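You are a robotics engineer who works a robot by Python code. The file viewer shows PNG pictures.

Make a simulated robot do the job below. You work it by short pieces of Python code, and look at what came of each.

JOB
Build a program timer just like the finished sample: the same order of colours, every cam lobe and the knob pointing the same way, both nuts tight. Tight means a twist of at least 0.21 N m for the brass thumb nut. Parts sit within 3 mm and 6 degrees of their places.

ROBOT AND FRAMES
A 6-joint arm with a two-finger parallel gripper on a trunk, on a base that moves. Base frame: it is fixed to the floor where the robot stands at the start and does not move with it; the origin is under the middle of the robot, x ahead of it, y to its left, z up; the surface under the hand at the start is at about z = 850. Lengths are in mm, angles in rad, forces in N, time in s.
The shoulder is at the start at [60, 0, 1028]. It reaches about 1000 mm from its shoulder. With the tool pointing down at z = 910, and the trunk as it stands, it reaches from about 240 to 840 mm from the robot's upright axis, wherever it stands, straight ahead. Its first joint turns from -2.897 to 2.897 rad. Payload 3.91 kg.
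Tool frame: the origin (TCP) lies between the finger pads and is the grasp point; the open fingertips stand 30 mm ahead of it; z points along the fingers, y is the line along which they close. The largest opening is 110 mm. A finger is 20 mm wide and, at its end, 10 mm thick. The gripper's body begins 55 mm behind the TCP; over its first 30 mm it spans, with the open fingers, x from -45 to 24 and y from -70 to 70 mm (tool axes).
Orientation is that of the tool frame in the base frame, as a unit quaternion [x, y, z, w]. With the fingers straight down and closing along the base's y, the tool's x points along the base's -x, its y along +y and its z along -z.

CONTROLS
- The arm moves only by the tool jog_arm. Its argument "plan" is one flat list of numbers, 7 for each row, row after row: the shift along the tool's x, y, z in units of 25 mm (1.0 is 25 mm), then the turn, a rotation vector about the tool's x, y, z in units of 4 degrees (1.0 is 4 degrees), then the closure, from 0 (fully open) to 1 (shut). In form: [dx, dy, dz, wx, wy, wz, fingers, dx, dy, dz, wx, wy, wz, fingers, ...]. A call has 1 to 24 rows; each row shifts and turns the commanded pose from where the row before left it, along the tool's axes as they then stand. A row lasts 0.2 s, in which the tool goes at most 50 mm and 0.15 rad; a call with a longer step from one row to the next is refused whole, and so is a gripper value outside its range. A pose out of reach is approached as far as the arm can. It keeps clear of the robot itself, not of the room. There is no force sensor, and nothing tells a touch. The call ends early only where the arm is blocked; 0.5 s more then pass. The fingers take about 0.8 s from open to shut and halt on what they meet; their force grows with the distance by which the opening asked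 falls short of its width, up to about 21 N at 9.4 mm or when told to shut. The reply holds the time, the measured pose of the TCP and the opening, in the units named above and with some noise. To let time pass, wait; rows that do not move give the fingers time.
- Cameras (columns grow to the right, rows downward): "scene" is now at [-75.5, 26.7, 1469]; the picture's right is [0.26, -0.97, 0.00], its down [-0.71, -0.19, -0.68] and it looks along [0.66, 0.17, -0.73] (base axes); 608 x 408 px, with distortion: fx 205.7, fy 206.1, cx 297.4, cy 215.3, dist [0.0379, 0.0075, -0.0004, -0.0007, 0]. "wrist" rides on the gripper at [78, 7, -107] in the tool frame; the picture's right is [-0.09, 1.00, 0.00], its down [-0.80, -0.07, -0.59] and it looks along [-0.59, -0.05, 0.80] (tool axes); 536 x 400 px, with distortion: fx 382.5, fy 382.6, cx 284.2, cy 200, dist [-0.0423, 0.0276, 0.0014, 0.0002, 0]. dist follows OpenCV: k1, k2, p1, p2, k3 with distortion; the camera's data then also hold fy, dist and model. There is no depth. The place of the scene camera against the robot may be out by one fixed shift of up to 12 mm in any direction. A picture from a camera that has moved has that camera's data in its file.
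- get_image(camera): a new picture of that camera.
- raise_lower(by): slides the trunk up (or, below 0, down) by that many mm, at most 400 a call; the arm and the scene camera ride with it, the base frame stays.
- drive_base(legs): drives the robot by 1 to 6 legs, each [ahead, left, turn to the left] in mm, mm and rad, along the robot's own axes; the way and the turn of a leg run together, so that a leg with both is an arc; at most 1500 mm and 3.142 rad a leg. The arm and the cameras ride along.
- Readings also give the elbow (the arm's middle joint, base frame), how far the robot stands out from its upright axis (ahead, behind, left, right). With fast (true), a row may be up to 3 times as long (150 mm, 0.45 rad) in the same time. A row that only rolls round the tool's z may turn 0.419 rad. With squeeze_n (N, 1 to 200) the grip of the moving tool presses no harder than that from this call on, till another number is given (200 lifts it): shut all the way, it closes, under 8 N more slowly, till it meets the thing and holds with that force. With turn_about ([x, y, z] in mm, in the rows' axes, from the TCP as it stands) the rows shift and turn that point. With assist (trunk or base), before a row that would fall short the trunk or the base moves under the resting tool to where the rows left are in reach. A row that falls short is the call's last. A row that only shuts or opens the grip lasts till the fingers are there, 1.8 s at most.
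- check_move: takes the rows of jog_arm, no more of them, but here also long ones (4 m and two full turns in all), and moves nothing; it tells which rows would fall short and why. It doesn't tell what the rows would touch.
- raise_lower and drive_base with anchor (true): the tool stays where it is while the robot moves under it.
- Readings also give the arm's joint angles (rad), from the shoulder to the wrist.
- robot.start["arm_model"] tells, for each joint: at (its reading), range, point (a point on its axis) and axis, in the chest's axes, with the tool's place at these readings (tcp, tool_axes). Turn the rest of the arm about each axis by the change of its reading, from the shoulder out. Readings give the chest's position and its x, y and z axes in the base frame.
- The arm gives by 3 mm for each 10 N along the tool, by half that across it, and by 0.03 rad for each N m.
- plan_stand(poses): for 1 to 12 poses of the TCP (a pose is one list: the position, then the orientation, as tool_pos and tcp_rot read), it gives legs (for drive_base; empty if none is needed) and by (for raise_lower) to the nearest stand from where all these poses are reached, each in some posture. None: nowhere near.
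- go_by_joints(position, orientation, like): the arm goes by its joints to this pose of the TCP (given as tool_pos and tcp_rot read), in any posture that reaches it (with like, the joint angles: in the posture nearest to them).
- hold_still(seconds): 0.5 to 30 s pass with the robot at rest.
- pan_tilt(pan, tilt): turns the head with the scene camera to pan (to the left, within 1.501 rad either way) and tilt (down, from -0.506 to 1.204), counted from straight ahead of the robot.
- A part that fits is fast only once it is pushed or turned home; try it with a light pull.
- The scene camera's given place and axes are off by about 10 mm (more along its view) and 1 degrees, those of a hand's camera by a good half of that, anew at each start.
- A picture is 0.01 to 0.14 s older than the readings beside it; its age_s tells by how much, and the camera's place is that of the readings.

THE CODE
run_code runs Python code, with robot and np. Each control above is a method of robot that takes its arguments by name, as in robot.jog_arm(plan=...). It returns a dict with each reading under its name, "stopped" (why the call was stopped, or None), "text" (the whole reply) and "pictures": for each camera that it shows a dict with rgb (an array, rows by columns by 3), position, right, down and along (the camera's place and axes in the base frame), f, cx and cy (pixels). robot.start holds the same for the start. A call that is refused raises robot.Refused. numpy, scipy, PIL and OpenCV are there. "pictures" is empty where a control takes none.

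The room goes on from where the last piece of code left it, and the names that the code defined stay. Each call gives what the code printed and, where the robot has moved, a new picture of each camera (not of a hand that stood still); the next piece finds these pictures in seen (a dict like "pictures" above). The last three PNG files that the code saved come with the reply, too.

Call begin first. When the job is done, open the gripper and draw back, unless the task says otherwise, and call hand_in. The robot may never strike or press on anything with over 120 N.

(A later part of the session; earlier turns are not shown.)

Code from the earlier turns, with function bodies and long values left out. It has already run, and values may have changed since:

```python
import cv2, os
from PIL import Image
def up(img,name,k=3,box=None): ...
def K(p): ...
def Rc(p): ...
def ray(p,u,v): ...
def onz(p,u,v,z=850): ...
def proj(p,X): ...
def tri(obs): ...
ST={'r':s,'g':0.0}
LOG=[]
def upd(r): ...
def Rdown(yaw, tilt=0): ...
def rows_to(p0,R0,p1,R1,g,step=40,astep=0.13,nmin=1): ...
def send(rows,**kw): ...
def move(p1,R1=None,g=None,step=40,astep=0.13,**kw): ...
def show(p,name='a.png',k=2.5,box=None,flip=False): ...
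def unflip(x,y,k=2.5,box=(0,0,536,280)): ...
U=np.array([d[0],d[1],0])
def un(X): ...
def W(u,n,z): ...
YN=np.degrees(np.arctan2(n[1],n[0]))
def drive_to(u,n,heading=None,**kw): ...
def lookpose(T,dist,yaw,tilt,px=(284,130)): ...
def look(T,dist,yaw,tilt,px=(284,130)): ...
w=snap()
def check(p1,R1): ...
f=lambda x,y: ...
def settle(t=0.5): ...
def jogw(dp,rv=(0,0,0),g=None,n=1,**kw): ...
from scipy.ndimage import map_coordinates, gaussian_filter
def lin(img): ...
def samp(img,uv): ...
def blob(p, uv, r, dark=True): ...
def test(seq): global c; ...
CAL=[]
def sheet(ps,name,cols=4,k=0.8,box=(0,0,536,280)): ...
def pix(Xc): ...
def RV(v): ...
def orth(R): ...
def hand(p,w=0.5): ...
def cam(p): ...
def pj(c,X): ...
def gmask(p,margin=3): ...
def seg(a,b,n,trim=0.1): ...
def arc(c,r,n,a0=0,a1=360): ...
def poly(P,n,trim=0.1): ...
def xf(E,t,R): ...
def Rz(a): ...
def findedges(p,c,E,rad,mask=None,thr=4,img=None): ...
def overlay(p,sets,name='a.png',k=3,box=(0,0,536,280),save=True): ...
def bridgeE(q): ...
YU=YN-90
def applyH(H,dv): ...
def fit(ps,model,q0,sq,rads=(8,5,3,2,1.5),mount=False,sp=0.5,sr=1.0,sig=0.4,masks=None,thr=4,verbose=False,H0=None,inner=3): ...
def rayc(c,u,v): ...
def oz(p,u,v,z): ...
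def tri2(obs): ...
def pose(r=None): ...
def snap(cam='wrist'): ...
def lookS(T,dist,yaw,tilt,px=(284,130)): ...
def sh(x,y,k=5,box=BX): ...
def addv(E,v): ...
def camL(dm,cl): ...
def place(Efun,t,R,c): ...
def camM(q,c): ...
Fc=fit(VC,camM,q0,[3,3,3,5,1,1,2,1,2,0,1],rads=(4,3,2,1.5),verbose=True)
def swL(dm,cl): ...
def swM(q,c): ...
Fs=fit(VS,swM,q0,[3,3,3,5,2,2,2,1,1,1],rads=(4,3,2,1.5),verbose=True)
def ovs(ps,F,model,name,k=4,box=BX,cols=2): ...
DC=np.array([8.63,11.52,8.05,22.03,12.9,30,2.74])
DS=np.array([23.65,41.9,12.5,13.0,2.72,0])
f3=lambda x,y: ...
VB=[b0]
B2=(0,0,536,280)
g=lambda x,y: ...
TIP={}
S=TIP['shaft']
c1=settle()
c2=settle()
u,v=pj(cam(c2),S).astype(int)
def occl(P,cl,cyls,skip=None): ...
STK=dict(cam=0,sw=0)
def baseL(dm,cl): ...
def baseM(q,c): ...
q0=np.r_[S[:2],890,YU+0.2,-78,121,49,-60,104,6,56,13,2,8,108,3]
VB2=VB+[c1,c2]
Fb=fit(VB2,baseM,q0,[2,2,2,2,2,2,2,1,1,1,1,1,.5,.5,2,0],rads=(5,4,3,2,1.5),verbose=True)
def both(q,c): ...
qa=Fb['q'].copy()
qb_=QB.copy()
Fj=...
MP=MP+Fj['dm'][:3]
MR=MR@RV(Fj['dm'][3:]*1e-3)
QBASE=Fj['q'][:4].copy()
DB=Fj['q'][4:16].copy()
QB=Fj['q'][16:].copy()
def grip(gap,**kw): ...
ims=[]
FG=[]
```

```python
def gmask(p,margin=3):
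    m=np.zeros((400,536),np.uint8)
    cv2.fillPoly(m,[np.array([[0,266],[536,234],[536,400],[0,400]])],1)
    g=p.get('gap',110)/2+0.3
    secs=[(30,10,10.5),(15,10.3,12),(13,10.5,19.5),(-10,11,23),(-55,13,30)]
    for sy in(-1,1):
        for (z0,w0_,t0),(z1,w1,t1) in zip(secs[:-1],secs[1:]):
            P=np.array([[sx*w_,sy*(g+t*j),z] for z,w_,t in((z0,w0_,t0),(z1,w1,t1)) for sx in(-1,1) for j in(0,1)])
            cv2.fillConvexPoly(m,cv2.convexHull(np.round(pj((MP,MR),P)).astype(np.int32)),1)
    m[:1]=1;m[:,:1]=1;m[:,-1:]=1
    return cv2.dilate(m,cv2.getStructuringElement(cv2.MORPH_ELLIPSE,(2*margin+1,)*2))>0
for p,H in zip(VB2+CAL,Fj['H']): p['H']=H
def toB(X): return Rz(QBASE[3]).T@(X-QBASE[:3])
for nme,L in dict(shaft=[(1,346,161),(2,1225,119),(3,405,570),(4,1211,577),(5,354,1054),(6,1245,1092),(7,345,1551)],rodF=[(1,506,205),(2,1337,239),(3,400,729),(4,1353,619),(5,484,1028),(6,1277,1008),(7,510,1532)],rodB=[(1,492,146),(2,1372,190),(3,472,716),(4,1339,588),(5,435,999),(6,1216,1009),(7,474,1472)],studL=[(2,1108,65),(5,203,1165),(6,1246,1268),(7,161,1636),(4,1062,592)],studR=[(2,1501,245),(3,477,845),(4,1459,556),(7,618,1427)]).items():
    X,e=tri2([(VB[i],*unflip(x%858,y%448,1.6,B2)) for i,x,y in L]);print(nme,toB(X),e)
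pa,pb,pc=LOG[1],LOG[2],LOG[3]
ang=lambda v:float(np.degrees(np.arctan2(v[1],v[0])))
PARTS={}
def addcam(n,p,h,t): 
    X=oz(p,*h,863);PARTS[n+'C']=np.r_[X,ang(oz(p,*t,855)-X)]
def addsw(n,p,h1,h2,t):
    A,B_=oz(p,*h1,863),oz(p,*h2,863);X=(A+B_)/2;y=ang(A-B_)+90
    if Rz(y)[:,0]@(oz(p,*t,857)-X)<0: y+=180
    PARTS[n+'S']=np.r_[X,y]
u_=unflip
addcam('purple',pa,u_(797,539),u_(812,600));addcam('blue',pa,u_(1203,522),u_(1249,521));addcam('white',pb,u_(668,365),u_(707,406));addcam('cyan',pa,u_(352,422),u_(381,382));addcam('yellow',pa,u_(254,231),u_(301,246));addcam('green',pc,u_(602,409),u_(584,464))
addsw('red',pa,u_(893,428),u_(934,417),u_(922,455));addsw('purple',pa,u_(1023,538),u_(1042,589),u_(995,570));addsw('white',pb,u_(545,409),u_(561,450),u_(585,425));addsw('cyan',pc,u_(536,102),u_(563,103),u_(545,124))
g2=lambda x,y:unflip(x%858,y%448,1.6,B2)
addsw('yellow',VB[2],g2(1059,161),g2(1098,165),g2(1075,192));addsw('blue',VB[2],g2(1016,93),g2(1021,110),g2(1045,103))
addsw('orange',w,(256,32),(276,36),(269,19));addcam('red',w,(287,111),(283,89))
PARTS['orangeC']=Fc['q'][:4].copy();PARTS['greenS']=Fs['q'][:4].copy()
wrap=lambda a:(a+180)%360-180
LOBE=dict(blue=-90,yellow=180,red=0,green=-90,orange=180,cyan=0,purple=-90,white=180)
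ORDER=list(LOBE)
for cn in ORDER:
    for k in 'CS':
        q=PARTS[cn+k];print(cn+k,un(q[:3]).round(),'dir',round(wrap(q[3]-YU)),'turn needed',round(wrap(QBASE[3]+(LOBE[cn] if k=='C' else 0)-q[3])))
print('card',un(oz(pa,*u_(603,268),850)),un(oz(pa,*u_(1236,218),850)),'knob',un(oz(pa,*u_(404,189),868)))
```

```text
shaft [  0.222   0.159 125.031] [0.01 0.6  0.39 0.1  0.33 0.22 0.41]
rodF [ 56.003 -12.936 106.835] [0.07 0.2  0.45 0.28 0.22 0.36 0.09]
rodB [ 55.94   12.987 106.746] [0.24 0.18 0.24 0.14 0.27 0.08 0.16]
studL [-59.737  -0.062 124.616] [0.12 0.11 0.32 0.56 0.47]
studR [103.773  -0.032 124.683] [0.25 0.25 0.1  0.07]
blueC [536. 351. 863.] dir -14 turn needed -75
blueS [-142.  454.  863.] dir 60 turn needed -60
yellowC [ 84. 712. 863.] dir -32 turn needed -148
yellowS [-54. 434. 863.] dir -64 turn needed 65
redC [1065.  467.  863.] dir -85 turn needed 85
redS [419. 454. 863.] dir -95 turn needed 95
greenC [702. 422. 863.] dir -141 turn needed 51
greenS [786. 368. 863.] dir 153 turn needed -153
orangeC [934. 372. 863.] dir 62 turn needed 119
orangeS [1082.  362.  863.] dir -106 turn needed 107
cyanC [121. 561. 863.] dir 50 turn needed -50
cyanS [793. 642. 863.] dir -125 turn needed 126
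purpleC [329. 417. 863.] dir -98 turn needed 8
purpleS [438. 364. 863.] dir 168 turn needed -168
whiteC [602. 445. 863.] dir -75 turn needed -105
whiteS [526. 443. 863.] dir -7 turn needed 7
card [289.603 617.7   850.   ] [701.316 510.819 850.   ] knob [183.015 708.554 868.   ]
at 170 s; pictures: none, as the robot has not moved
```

```python
_upd0=upd
def upd(r):
    ST['r']=r; ST['H']=None; return r
def settle(t=0.5):
    upd(robot.hold_still(seconds=t)); p=snap(); ST['H']=hand(p); return p
def cur(): return ST.get('H') or pose()
def yawof(R): return wrap(ang(-R[:,0])-YN)
def move(p1,R1=None,g=None,step=40,astep=0.13,**kw):
    p0,R0=cur()
    if R1 is None: R1=R0
    if g is not None: ST['g']=g
    r=send(rows_to(p0,R0,np.array(p1,float),R1,ST['g'],step,astep),**kw)
    if r['stopped'] or 'out of reach' in r['text']: print(r['text']); raise RuntimeError('move fell short')
    return r
ST['psi']=0.
def goto(P,psi,step=40,**kw):
    p0,R0=cur();y0=ST['psi']+wrap(yawof(R0)-ST['psi']);P=np.array(P,float)
    n=int(np.ceil(max(abs(psi-y0),1)/120));rows=[]
    for i in range(1,n+1):
        p1=p0+(P-p0)/(n-i+1);R1=Rdown(YN+y0+(psi-y0)*i/n);rows+=rows_to(p0,R0,p1,R1,ST['g'],step);p0,R0=p1,R1
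    r=send(rows,**kw);ST['psi']=psi
    if r['stopped'] or 'out of reach' in r['text']: print(r['text']); raise RuntimeError('move fell short')
    return r
ZT=1090
def partM(name):
    if name[-1]=='C': return lambda q,c:place(lambda cl:camL(DC,cl),q[:3],Rz(q[3]),c)
    return lambda q,c:place(lambda cl:swL(DS,cl),q[:3],Rz(q[3]),c)
def coarse(p,model,q,R=10,A=14):
    c=cam(p);img=gaussian_filter(p['rgb'].astype(np.float32),(1,1,0));gy,gx=np.gradient(img,axis=(0,1));m=gmask(p);gx[m]=0;gy[m]=0
    best=(-1,None);D=np.arange(-R,R+.1,0.7);DX=np.array([[a_,b_,0] for a_ in D for b_ in D])
    for da in np.arange(-A,A+.1,3.5):
        qq=q.copy();qq[3]+=da;E=model(qq,c);E=E[E[:,6]>0]
        tn=pj(c,E[:,:3]+.05*E[:,3:6])-pj(c,E[:,:3]);tn/=np.linalg.norm(tn,axis=1)[:,None]
        uv=np.round(pj(c,E[None,:,:3]+DX[:,None])).astype(int);uu=np.clip(uv[...,0],0,535);vv=np.clip(uv[...,1],0,399)
        sc=np.sqrt(np.linalg.norm(-gx[vv,uu]*tn[None,:,1,None]+gy[vv,uu]*tn[None,:,0,None],axis=2)).mean(1);i=sc.argmax()
        if sc[i]>best[0]: qq[:3]+=DX[i];best=(sc[i],qq)
    return best[1]
def tile(ims,name,cols=2):
    ims=list(ims)
    while len(ims)%cols: ims.append(ims[0]*0)
    Image.fromarray(np.vstack([np.hstack(ims[i:i+cols]) for i in range(0,len(ims),cols)])).save(name)
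def ov1(p,F,model,k=3,box=(160,20,410,220),i=0):
    c=F['cams'][i];E=model(F['q'],c);return overlay(p,[(pj(c,E[F['obs'][i][2],:3]),(255,0,255))],k=k,box=box,save=False)
def see_part(name,first=False):
    p=settle();M=partM(name);q=PARTS[name].copy();q[2]=863.
    if first: q=coarse(p,M,q)
    F=fit([p],M,q,[3,3,0.3,5],rads=(3,2,1.5),sp=0.4,sr=0.8)
    PARTS[name]=F['q'].copy();ST['H']=F['H'][0]
    rel=F['H'][0][1].T@(F['q'][:3]-F['H'][0][0])
    print(name,'at',un(F['q'][:3]).round(1),'dir',round(wrap(F['q'][3]-YU),1),'rel',rel.round(2),'med',round(F['med'],2),F['inl'],'/',F['n'])
    return p,F,M,rel
def hover(name,psi_ins,branch):
    tgt=QBASE[3]+(LOBE[name[:-1]] if name[-1]=='C' else 0)
    def psi(): return branch+wrap(psi_ins-(tgt-PARTS[name][3])-branch)
    ST['g']=1-(46 if name[-1]=='C' else 62)/110
    goto(np.r_[PARTS[name][:2],ZT],psi())
    goto(np.r_[PARTS[name][:2],935],psi());p,F,M,rel=see_part(name,True);ims=[ov1(p,F,M)]
    assert F['inl']>0.7*F['n'] and F['n']>40
    goto(np.r_[PARTS[name][:2],902],psi());p,F,M,rel=see_part(name);ims.append(ov1(p,F,M))
    ST['psif']=psi;return ims
ims=hover('blueC',0,75);tile(ims,'a.png')
```

```text
blueC at [534.8 349.9 862.7] dir -13.8 rel [ 1.15  0.98 73.9 ] med 0.12 94 / 94
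blueC at [534.8 350.3 863. ] dir -13.8 rel [ 0.73  1.01 38.89] med 0.12 94 / 94
at 176 s; pictures: scene, wrist, a.png
```

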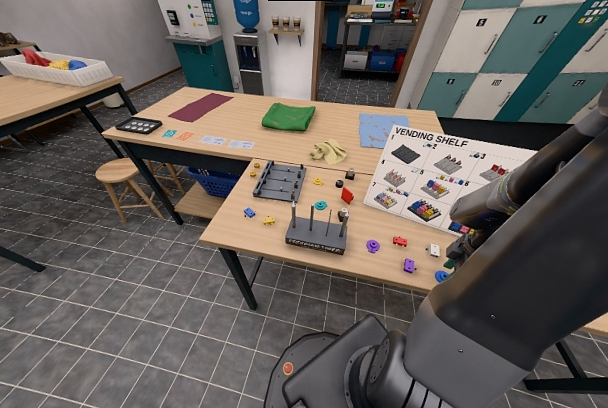

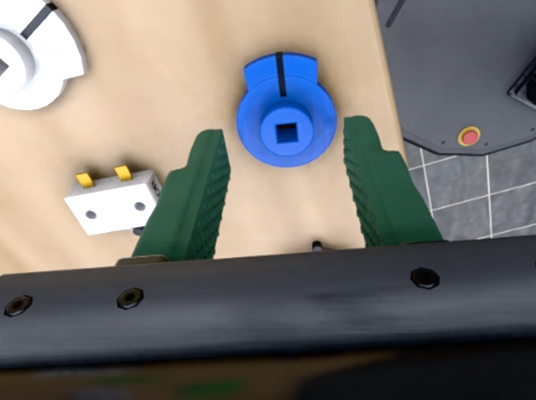

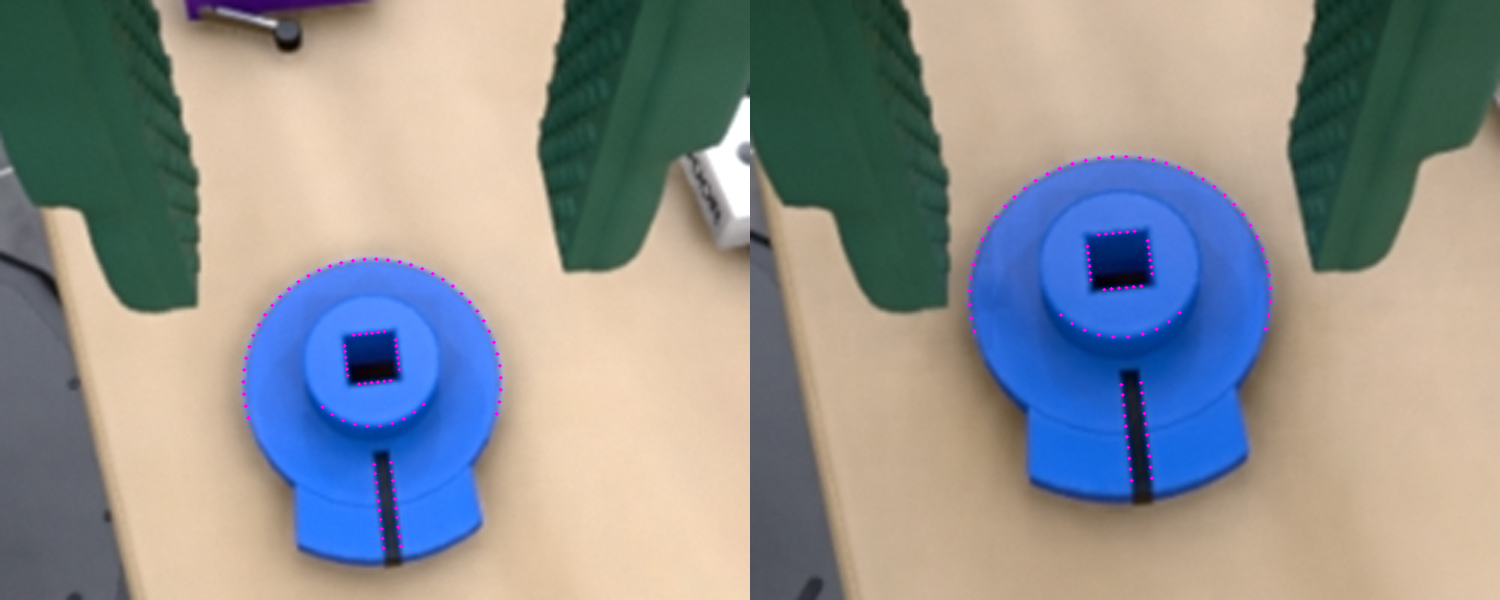

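```python
HELD={}
def Lfun(name):
    return {'C':lambda cl:camL(DC,cl),'S':lambda cl:swL(DS,cl)}[name[-1]] if name not in XL else XL[name]
XL={}
def inhand(p,update=True,s=(1,1,0.4,1,1,2),rads=(3,2,1.5)):
    R0=HELD['R'];L=Lfun(HELD['name'])
    M=lambda q,c:place(L,q[:3],R0@RV(np.radians(q[3:])),c)
    F=fit([p],M,np.r_[HELD['t'],0,0,0],s,rads=rads,sp=1e-3,sr=1e-3,H0=[(np.zeros(3),np.eye(3))])
    t=F['q'][:3];R=R0@RV(np.radians(F['q'][3:]))
    F['t']=t;F['R']=R;F['M']=M;F['d']=np.r_[t-HELD['t'],F['q'][3:]]
    if update: HELD['t']=t.copy();HELD['R']=R
    return F
def grasp(name):
    zr=23.3 if name[-1]=='C' else 19.5
    ST['g']=1-(36 if name[-1]=='C' else 54)/110
    for it in range(4):
        q=PARTS[name];goto(q[:3]+[0,0,zr],ST['psif'](),step=12);p,F,M,rel=see_part(name)
        if abs(rel[0])<1.0 and abs(rel[1])<0.9 and abs(rel[2]-zr)<0.8: break
    H=F['H'][0];HELD.clear();HELD.update(name=name,t=rel*[1,0,1],R=H[1].T@Rz(PARTS[name][3]))
    grip(8 if name[-1]=='C' else 26);p=settle();print('gap',p['gap'])
    G=inhand(p,s=(1,1,0.25,.3,.3,3));print('closed',HELD['t'],G['d'],G['med'],G['inl'],G['n']);ims=[ov1(p,G,G['M'])]
    hp,hR=cur();move(hp+[0,0,40],step=15);p=settle();G=inhand(p,s=(.5,.5,0.3,.5,.5,1));print('lifted',p['gap'],HELD['t'],G['d'],G['med'],G['inl'],G['n']);ims.append(ov1(p,G,G['M']))
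    return ims
tile(grasp('blueC'),'a.png')
```

```text
blueC at [535.1 350.  862.9] dir -13.9 rel [-0.98 -0.98 22.56] med 0.17 75 / 75
blueC at [535.7 350.8 862.8] dir -13.8 rel [ 0.57 -0.5  23.02] med 0.18 75 / 75
gap 21.6
closed [ 0.274  0.054 22.991] [-0.297  0.054 -0.033  0.021 -0.015 -0.049] 0.19504319375036036 64 66
lifted 21.6 [ 0.363  0.067 22.97 ] [ 0.088  0.013 -0.021  0.068  0.033  0.007] 0.23459281572942414 66 66
at 181 s; pictures: scene, wrist, a.png
```

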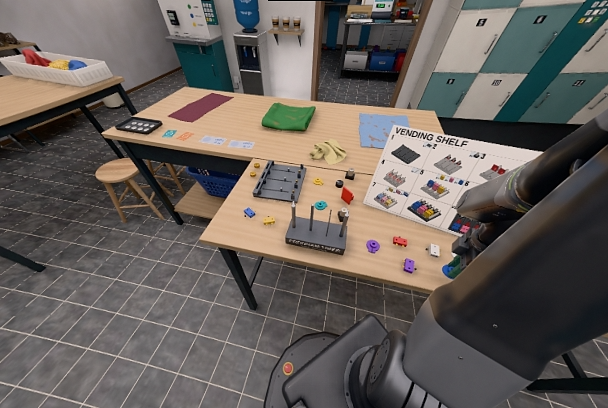

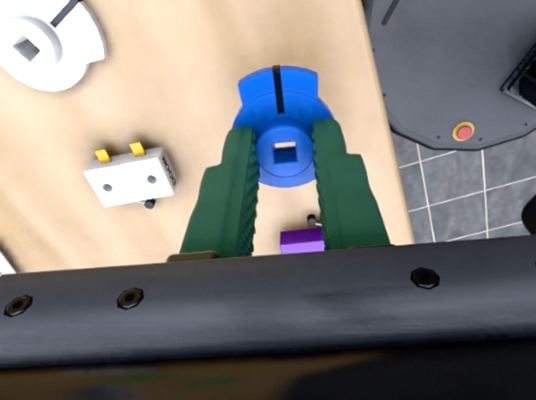

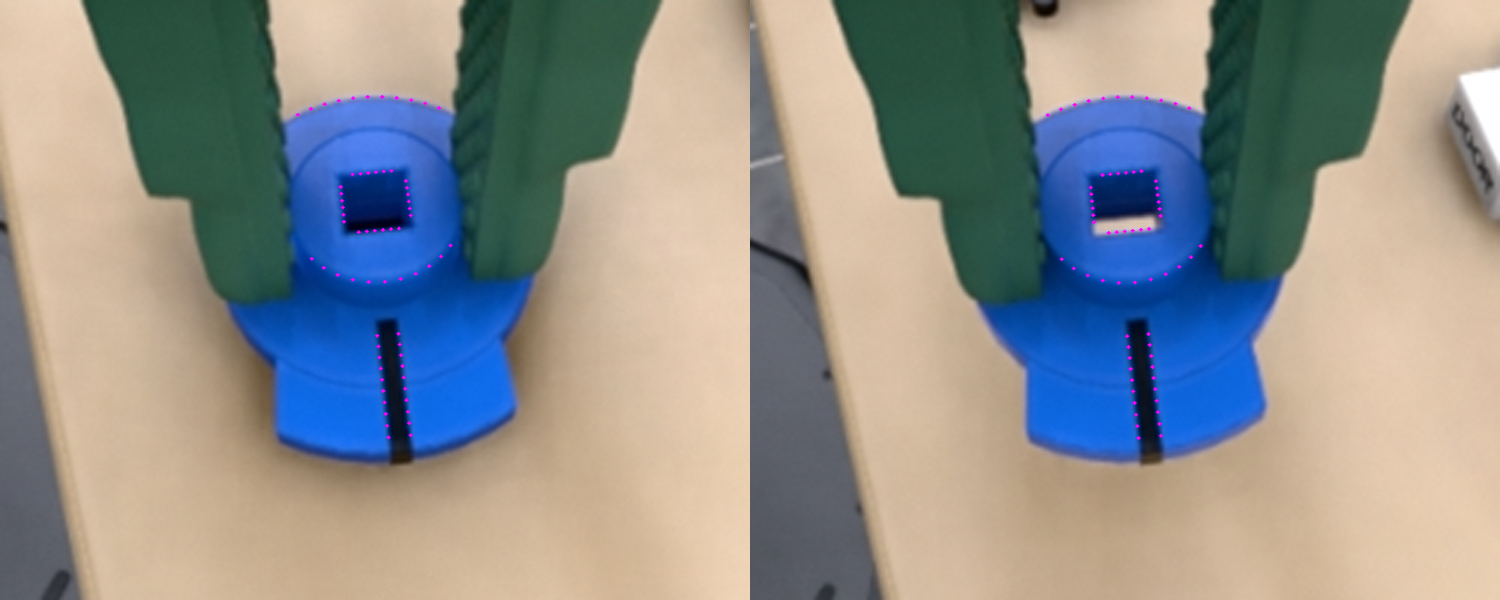

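```python
def heldmask(p):
    m=gmask(p).astype(np.uint8)
    if not HELD: return m>0
    k=HELD['name']
    if k in XH: hulls=XH[k]
    elif k[-1]=='C': hulls=[np.vstack([arc([0,0,z],r,24)[:,:3] for z,r in((0,12),(-8,22.5),(-13,22.5))]),np.vstack([arc([0,0,z],31,12,-62,62)[:,:3] for z in(-8,-13)])]
    else: hulls=[np.array([[x,y,z] for x in(-12,12) for y in(-21,21) for z in(0,-13)]),np.array([[x,y,z] for x,y in((-12,21),(-27,3),(-27,-4),(-12,-4)) for z in(-6,-13)]),np.array([[x,y,z] for x in(12,20) for y in(-13,13) for z in(-4,-9)])]
    m2=np.zeros_like(m)
    for h in hulls: cv2.fillConvexPoly(m2,cv2.convexHull(np.round(pj((MP,MR),h@HELD['R'].T+HELD['t'])).astype(np.int32)),1)
    return (m|cv2.dilate(m2,np.ones((7,7),np.uint8)))>0
XH={}
def baseQ(q,c): return place(lambda cl:baseL(DB,cl),q[:3],Rz(q[3]),c)
def see_base(p,rads=(4,3,2,1.5),s=(1.5,1.5,0.3,0.5)):
    global QBASE
    q=QBASE.copy();q[2]=891.6
    F=fit([p],baseQ,q,s,rads=rads,sp=0.4,sr=0.8,masks=[heldmask(p)])
    QBASE=F['q'].copy();ST['H']=F['H'][0];return F
def part_in_base():
    hp,hR=ST['H'];Bm=Rz(QBASE[3]);R=Bm.T@hR@HELD['R'];t=Bm.T@(hp+hR@HELD['t']-QBASE[:3])
    return t+R@[0,0,-HELD.get('h',13)],R
def target(name):
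    if name in XT: return XT[name]
    return ((np.array([0,0,125.]),LOBE[name[:-1]]) if name[-1]=='C' else (np.array([56,0,106.8]),0))
XT={}
def err():
    t,R=part_in_base();T,y=target(HELD['name']);return np.r_[t-T,wrap(ang(R[:,0])-y),np.degrees(R[:2,2])]
def toolfor(dz,off=(0,0)):
    T,y=target(HELD['name']);Bm=Rz(QBASE[3]);R=Rdown(0);e=wrap(QBASE[3]+y-ang((R@HELD['R'])[:,0]));R=Rdown(e)
    return QBASE[:3]+Bm@(T+[*off,dz])-R@(HELD['t']+HELD['R']@[0,0,-HELD.get('h',13)]),wrap(e-YN)
def fmt(F): return 'med %.2f %d/%d'%(F['med'],F['inl'],F['n'])
def carry():
    hp,hR=cur();goto(np.r_[hp[:2],ZT],ST['psi']);P,psi=toolfor(15)
    goto(np.r_[P[:2],ZT],psi);goto(P,psi,step=20)
def align(dz=3,tol=0.4,n=14,first=True):
    p=settle();G=inhand(p,s=(.5,.5,0.2,.3,.3,1));F=see_base(p,rads=(8,5,3,2,1.5));e=err();print('inhand',G['d'].round(2),fmt(G),'base',fmt(F),'err',e.round(2))
    assert F['inl']>0.7*F['n'] and F['n']>40
    P,psi=toolfor(dz);goto(P,psi,step=10)
    for it in range(n):
        p=settle();F=see_base(p);e=err();print(it,fmt(F),'err',e.round(2))
        if max(abs(e[:2]))<tol and abs(e[3])<0.6 and abs(e[2]-dz)<1.2: break
        jogw(Rz(QBASE[3])@(-(e[:3]-[0,0,dz])*[.7,.7,.5]),(0,0,-e[3]*(abs(e[3])>0.25)))
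    return p,F,e
carry();p,F,e=align()
overlay(p,[(pj(F['cams'][0],baseQ(F['q'],F['cams'][0])[F['obs'][0][2],:3]),(255,0,255))],'a.png')
```

```text
inhand [ 0.    0.02 -0.04  0.01  0.17  0.04] med 0.17 63/66 base med 0.12 178/186 err [-0.78 -0.96 15.22 -0.2   0.04 -0.22]
0 med 0.12 182/187 err [-0.08  1.01  3.14  0.27 -0.54 -0.24]
1 med 0.13 177/184 err [ 0.4   0.1   2.92 -0.05 -0.71 -0.03]
2 med 0.12 177/184 err [ 0.43  0.07  2.92 -0.05 -0.72 -0.03]
3 med 0.12 177/184 err [ 0.42  0.09  2.94 -0.05 -0.72 -0.03]
4 med 0.13 178/184 err [ 0.43  0.08  2.91 -0.05 -0.72 -0.03]
5 med 0.13 177/183 err [-0.58  0.55  2.25 -0.05 -0.72 -0.05]
6 med 0.14 176/183 err [-0.09 -0.69  2.87 -0.02 -0.69 -0.03]
7 med 0.13 177/184 err [-0.25  0.48  2.62 -0.06 -0.74  0.02]
8 med 0.12 176/184 err [ 0.22 -0.1   2.72 -0.05 -0.72 -0.02]
at 196 s; pictures: scene, wrist, a.png
```

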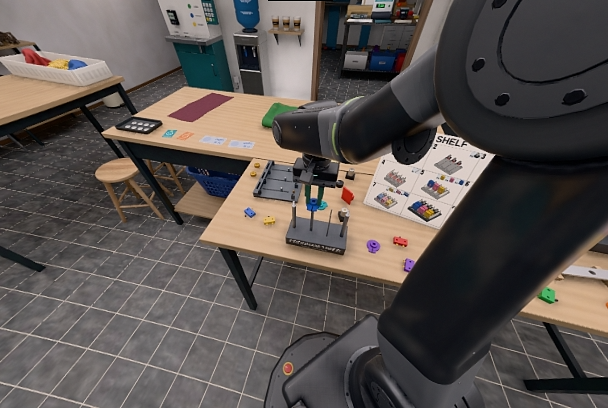

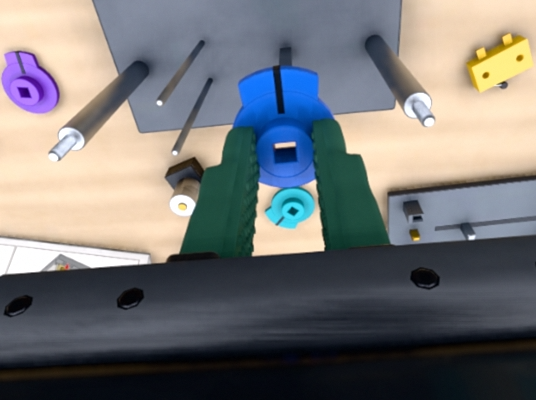

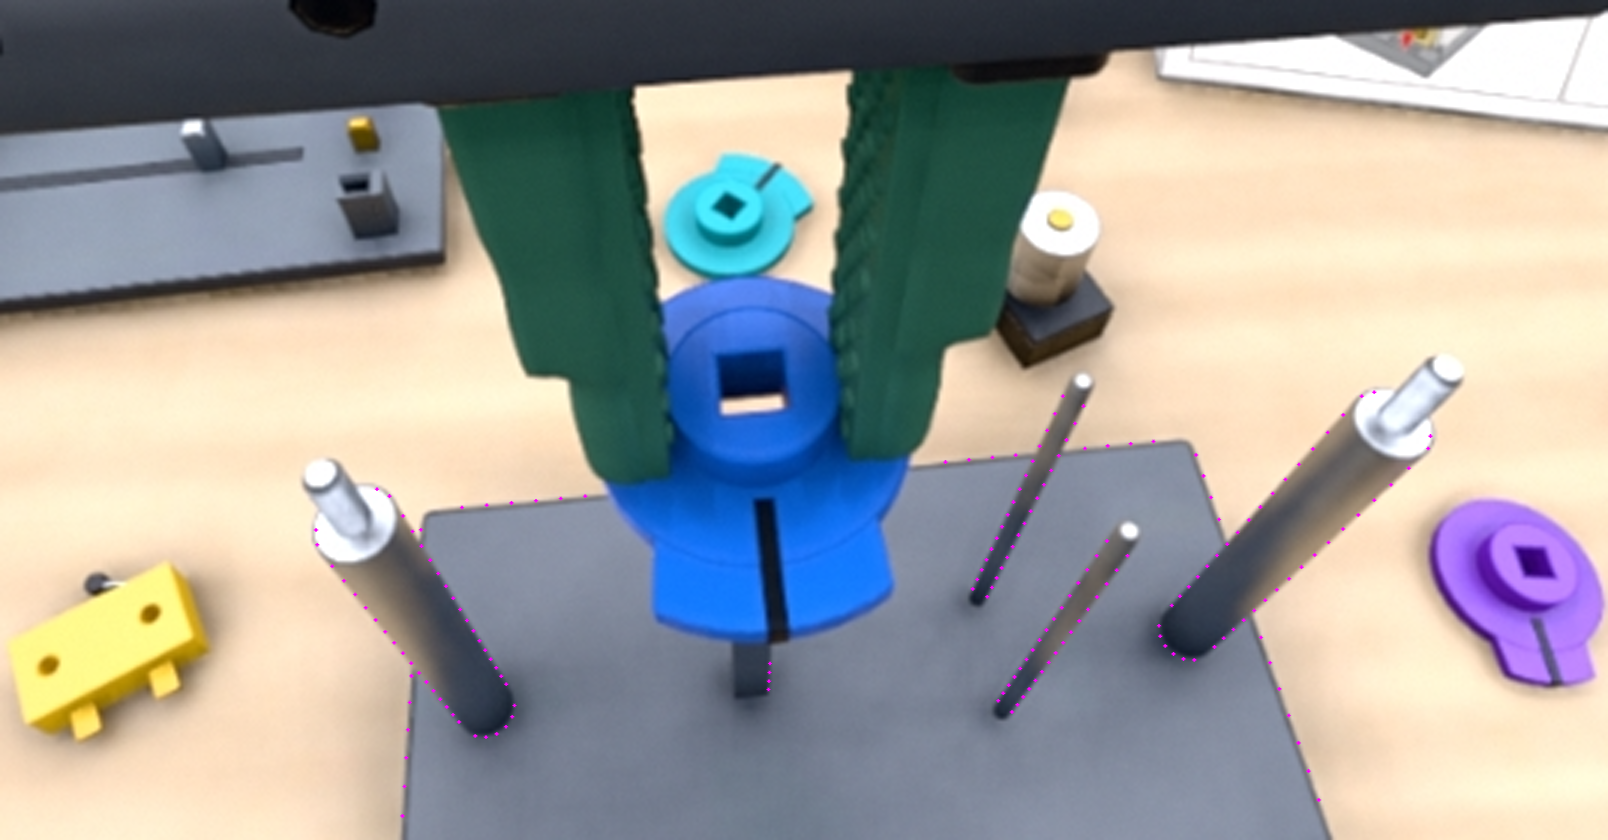

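```python
def lower(by,show_=True):
    r=upd(robot.raise_lower(by=float(by)))
    if r['stopped']: print('STOPPED',r['stopped'])
    p=settle();F=see_base(p);G=inhand(p,update=False,s=(1,1,0.5,2,2,2));e=err()
    print('trunk',by,r['trunk travel left (down, up)'],fmt(F),'err',e.round(2),'slip',G['d'].round(2),fmt(G),p['J'])
    return p,e,G
ps=[lower(b_)[0] for b_ in(-2,-3,-3)]
sheet(ps,'a.png',3,4,(220,60,350,200))
```

```text
trunk -2 [-442.0, 98.0] med 0.13 179/184 err [ 0.49 -0.35  1.06 -0.03 -0.71 -0.01] slip [ 0.01  0.07 -0.16 -0.05 -0.31 -0.06] med 0.19 58/64 [-1.489, 0.389, 0.0, 1.581, -0.007, 1.178, 0.728]
trunk -3 [-439.0, 101.0] med 0.13 177/183 err [ 0.54 -0.32 -2.06 -0.02 -0.65 -0.08] slip [ 0.02  0.08 -0.13  0.04 -0.22 -0.1 ] med 0.15 65/65 [-1.489, 0.387, 0.0, 1.581, -0.007, 1.18, 0.728]
trunk -3 [-436.0, 104.0] med 0.15 178/183 err [ 0.49 -0.32 -4.86 -0.02 -0.68 -0.1 ] slip [ 0.05  0.05 -0.09  0.   -0.03 -0.07] med 0.16 64/64 [-1.489, 0.386, 0.0, 1.58, -0.007, 1.183, 0.728]
at 200 s; pictures: scene, wrist, a.png
```

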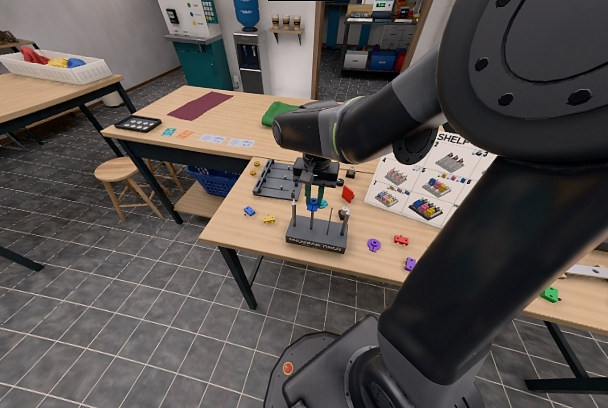

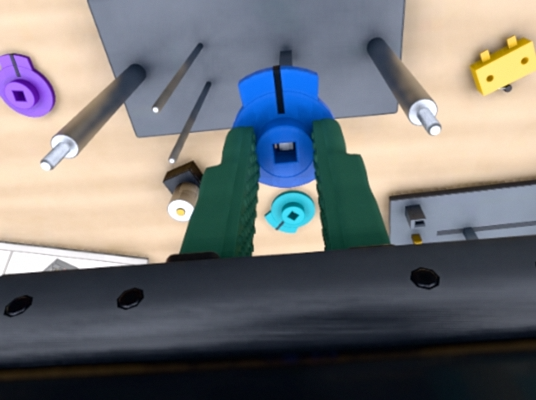

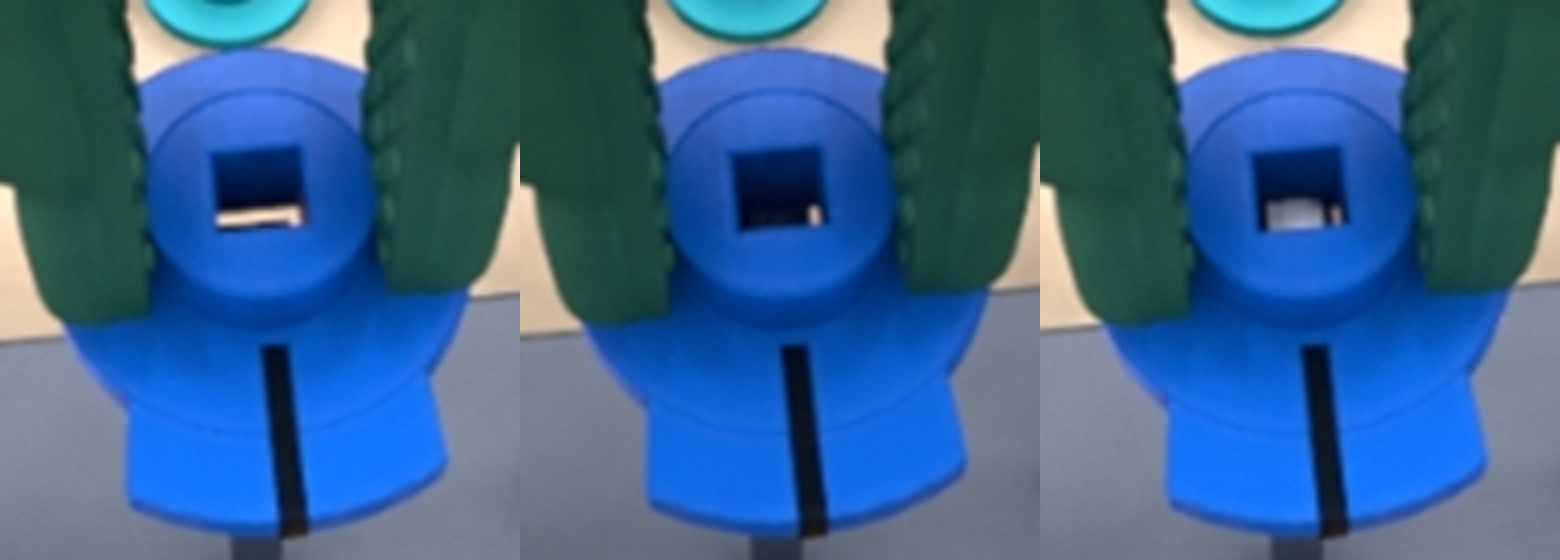

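```python
def trunkpos(): return ST['r']['trunk travel left (down, up)'][1]
p1,e,G=lower(-14);p2,e,G=lower(-30)
p3,e,G=lower(968-ST['H'][0][2]);print(ST['H'][0])
grip(34);p4=settle()
HELD.clear();STK['cam']=1
upd(robot.raise_lower(by=float(trunkpos()-96)));p5=settle();print(un(cur()[0]))
sheet([p2,p3,p4,p5],'a.png',2,2,(70,0,500,270))
```

```text
trunk -14 [-422.0, 118.0] med 0.15 173/180 err [  0.52  -0.31 -19.45  -0.01  -0.69  -0.08] slip [ 0.06  0.01 -0.06 -0.01  0.08 -0.19] med 0.19 55/63 [-1.491, 0.387, 0.0, 1.581, -0.007, 1.178, 0.73]
trunk -30 [-392.0, 148.0] med 0.17 158/171 err [  0.45  -0.32 -49.46  -0.02  -0.73  -0.1 ] slip [ 0.1   0.13 -0.05  0.27  0.22  0.08] med 0.21 46/53 [-1.489, 0.389, 0.0, 1.583, -0.007, 1.175, 0.728]
trunk -35.007045799802654 [-357.0, 183.0] med 0.20 139/155 err [  0.45  -0.3  -83.68  -0.05  -0.72  -0.11] slip [ 0.13  0.2  -0.06  0.5   0.42  0.12] med 0.20 46/53 [-1.489, 0.387, 0.0, 1.58, -0.007, 1.18, 0.728]
[366.451 195.653 968.746]
[ 111.096  398.131 1056.04 ]
at 208 s; pictures: scene, wrist, a.png
```

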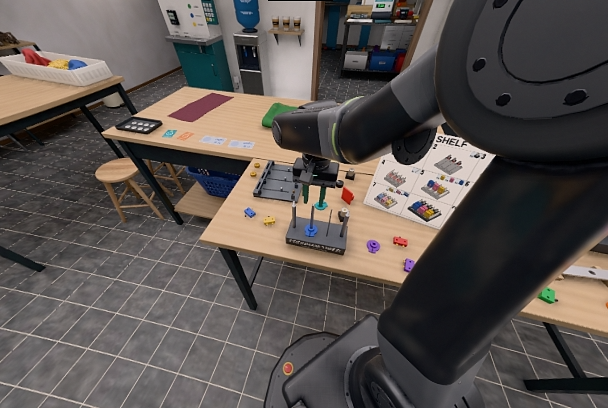

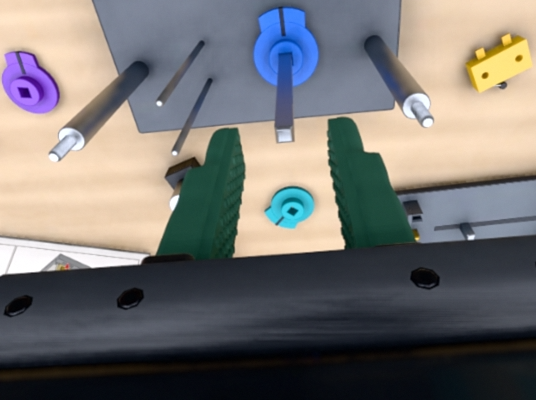

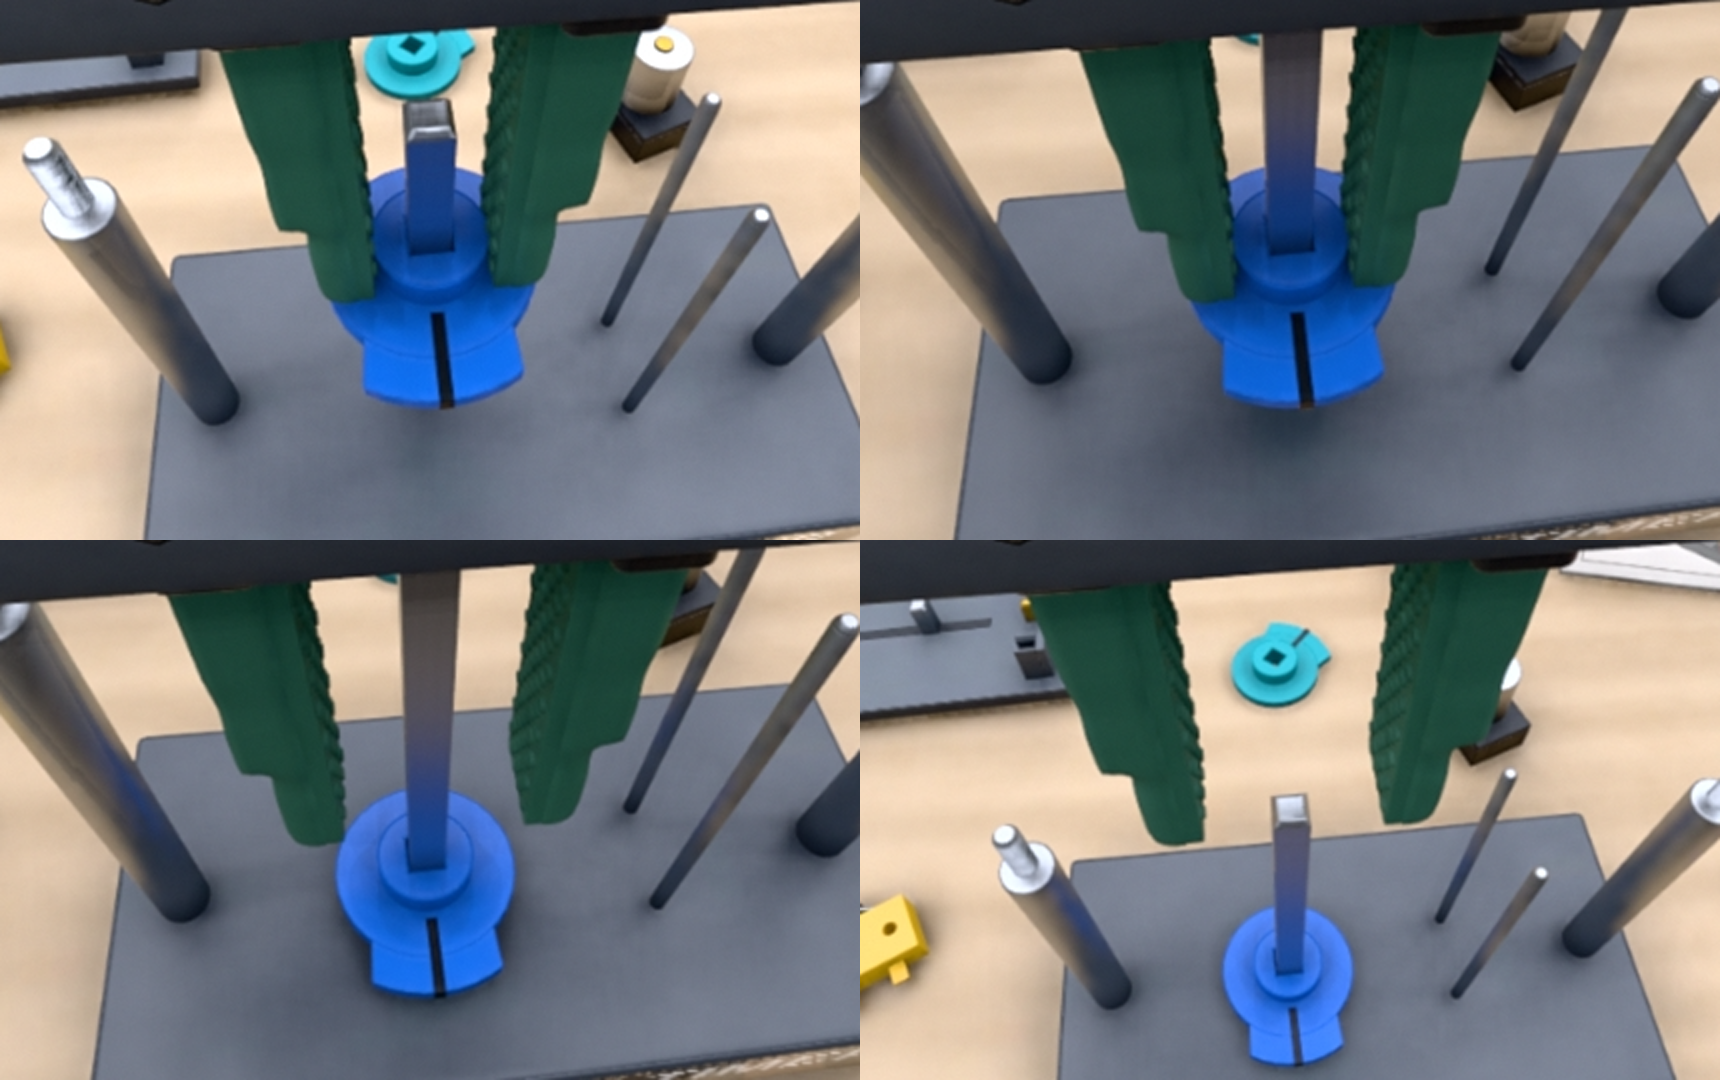

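```python
def seated(p,name,level):
    F=see_base(p);T,y=target(name);Bm=Rz(QBASE[3]);q=np.r_[QBASE[:3]+Bm@[T[0],T[1],13*(level+1)-1.2],QBASE[3]+y];M=partM(name)
    G=fit([p],M,q,[.4,.4,3,4],rads=(4,3,2,1.5),sp=1e-3,sr=1e-3,H0=[F['H'][0]])
    print(name,'seat',toB(G['q'][:3]).round(2),'expected top',13*(level+1),'yaw err',round(wrap(G['q'][3]-QBASE[3]-y),1),fmt(G));return G,M
seated(p4,'blueC',0);seated(p5,'blueC',0)
goto(np.r_[cur()[0][:2],ZT],ST['psi'])
tile(hover('blueS',90,150),'a.png')
```

```text
blueC seat [-0.17  0.65 13.02] expected top 13 yaw err 0.8 med 0.14 70/76
blueC seat [-0.19  0.46 13.06] expected top 13 yaw err 0.8 med 0.10 70/81
blueS at [-140.8  452.2  863.1] dir 58.4 rel [ 1.19  1.8  70.05] med 0.13 78 / 78
blueS at [-141.6  453.1  863. ] dir 58.3 rel [-0.25 -0.95 39.31] med 0.18 78 / 78
at 216 s; pictures: scene, wrist, a.png
```

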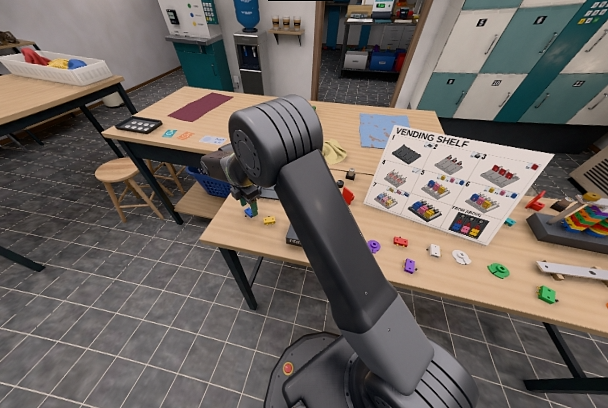

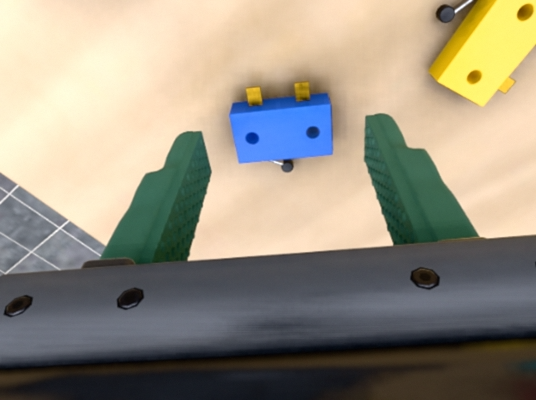

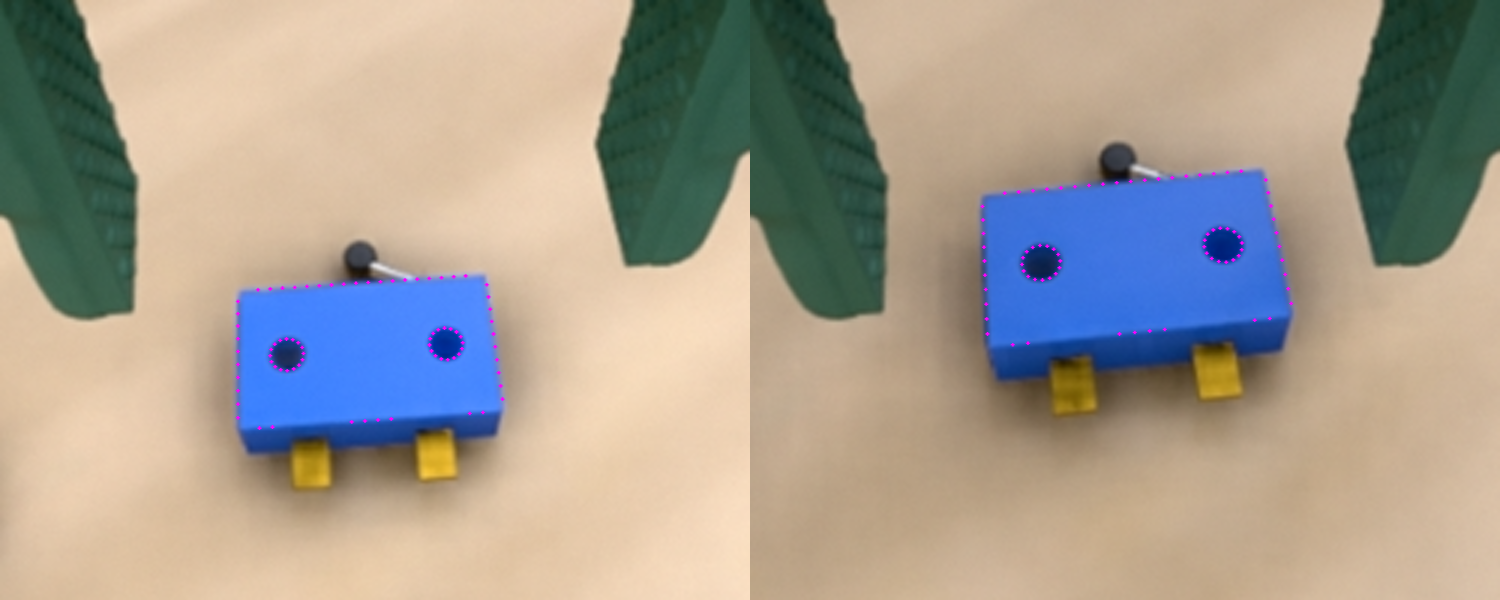

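```python
ims=grasp('blueS');tile(ims,'b.png')
carry();p,F,e=align(tol=0.45)
def ovb(p,F,name='a.png',k=3): return overlay(p,[(pj(F['cams'][0],baseQ(F['q'],F['cams'][0])[F['obs'][0][2],:3]),(255,0,255))],name,k=k)
ovb(p,F);print(ST['psi'])
```

```text
blueS at [-141.7  452.4  863. ] dir 58.3 rel [-1.12  0.17 20.33] med 0.2 77 / 78
blueS at [-140.8  452.5  862.9] dir 58.4 rel [ 0.28  0.57 19.39] med 0.21 76 / 78
gap 41.5
closed [ 0.857  0.161 19.387] [ 0.574  0.161 -0.006  0.003  0.145 -0.19 ] 0.16632807118251977 57 58
lifted 41.5 [ 0.807  0.168 19.466] [-0.05   0.007  0.08   0.013 -0.048  0.023] 0.15352529930921677 57 58
inhand [-0.06  0.    0.02 -0.01  0.06 -0.05] med 0.13 57/58 base med 0.09 94/95 err [-0.17  0.01 14.8   0.27  0.51 -0.22]
0 med 0.07 88/90 err [ 0.35 -0.32  4.06  0.26  0.54 -0.24]
90.07164274537149
at 229 s; pictures: scene, wrist, b.png, a.png
```

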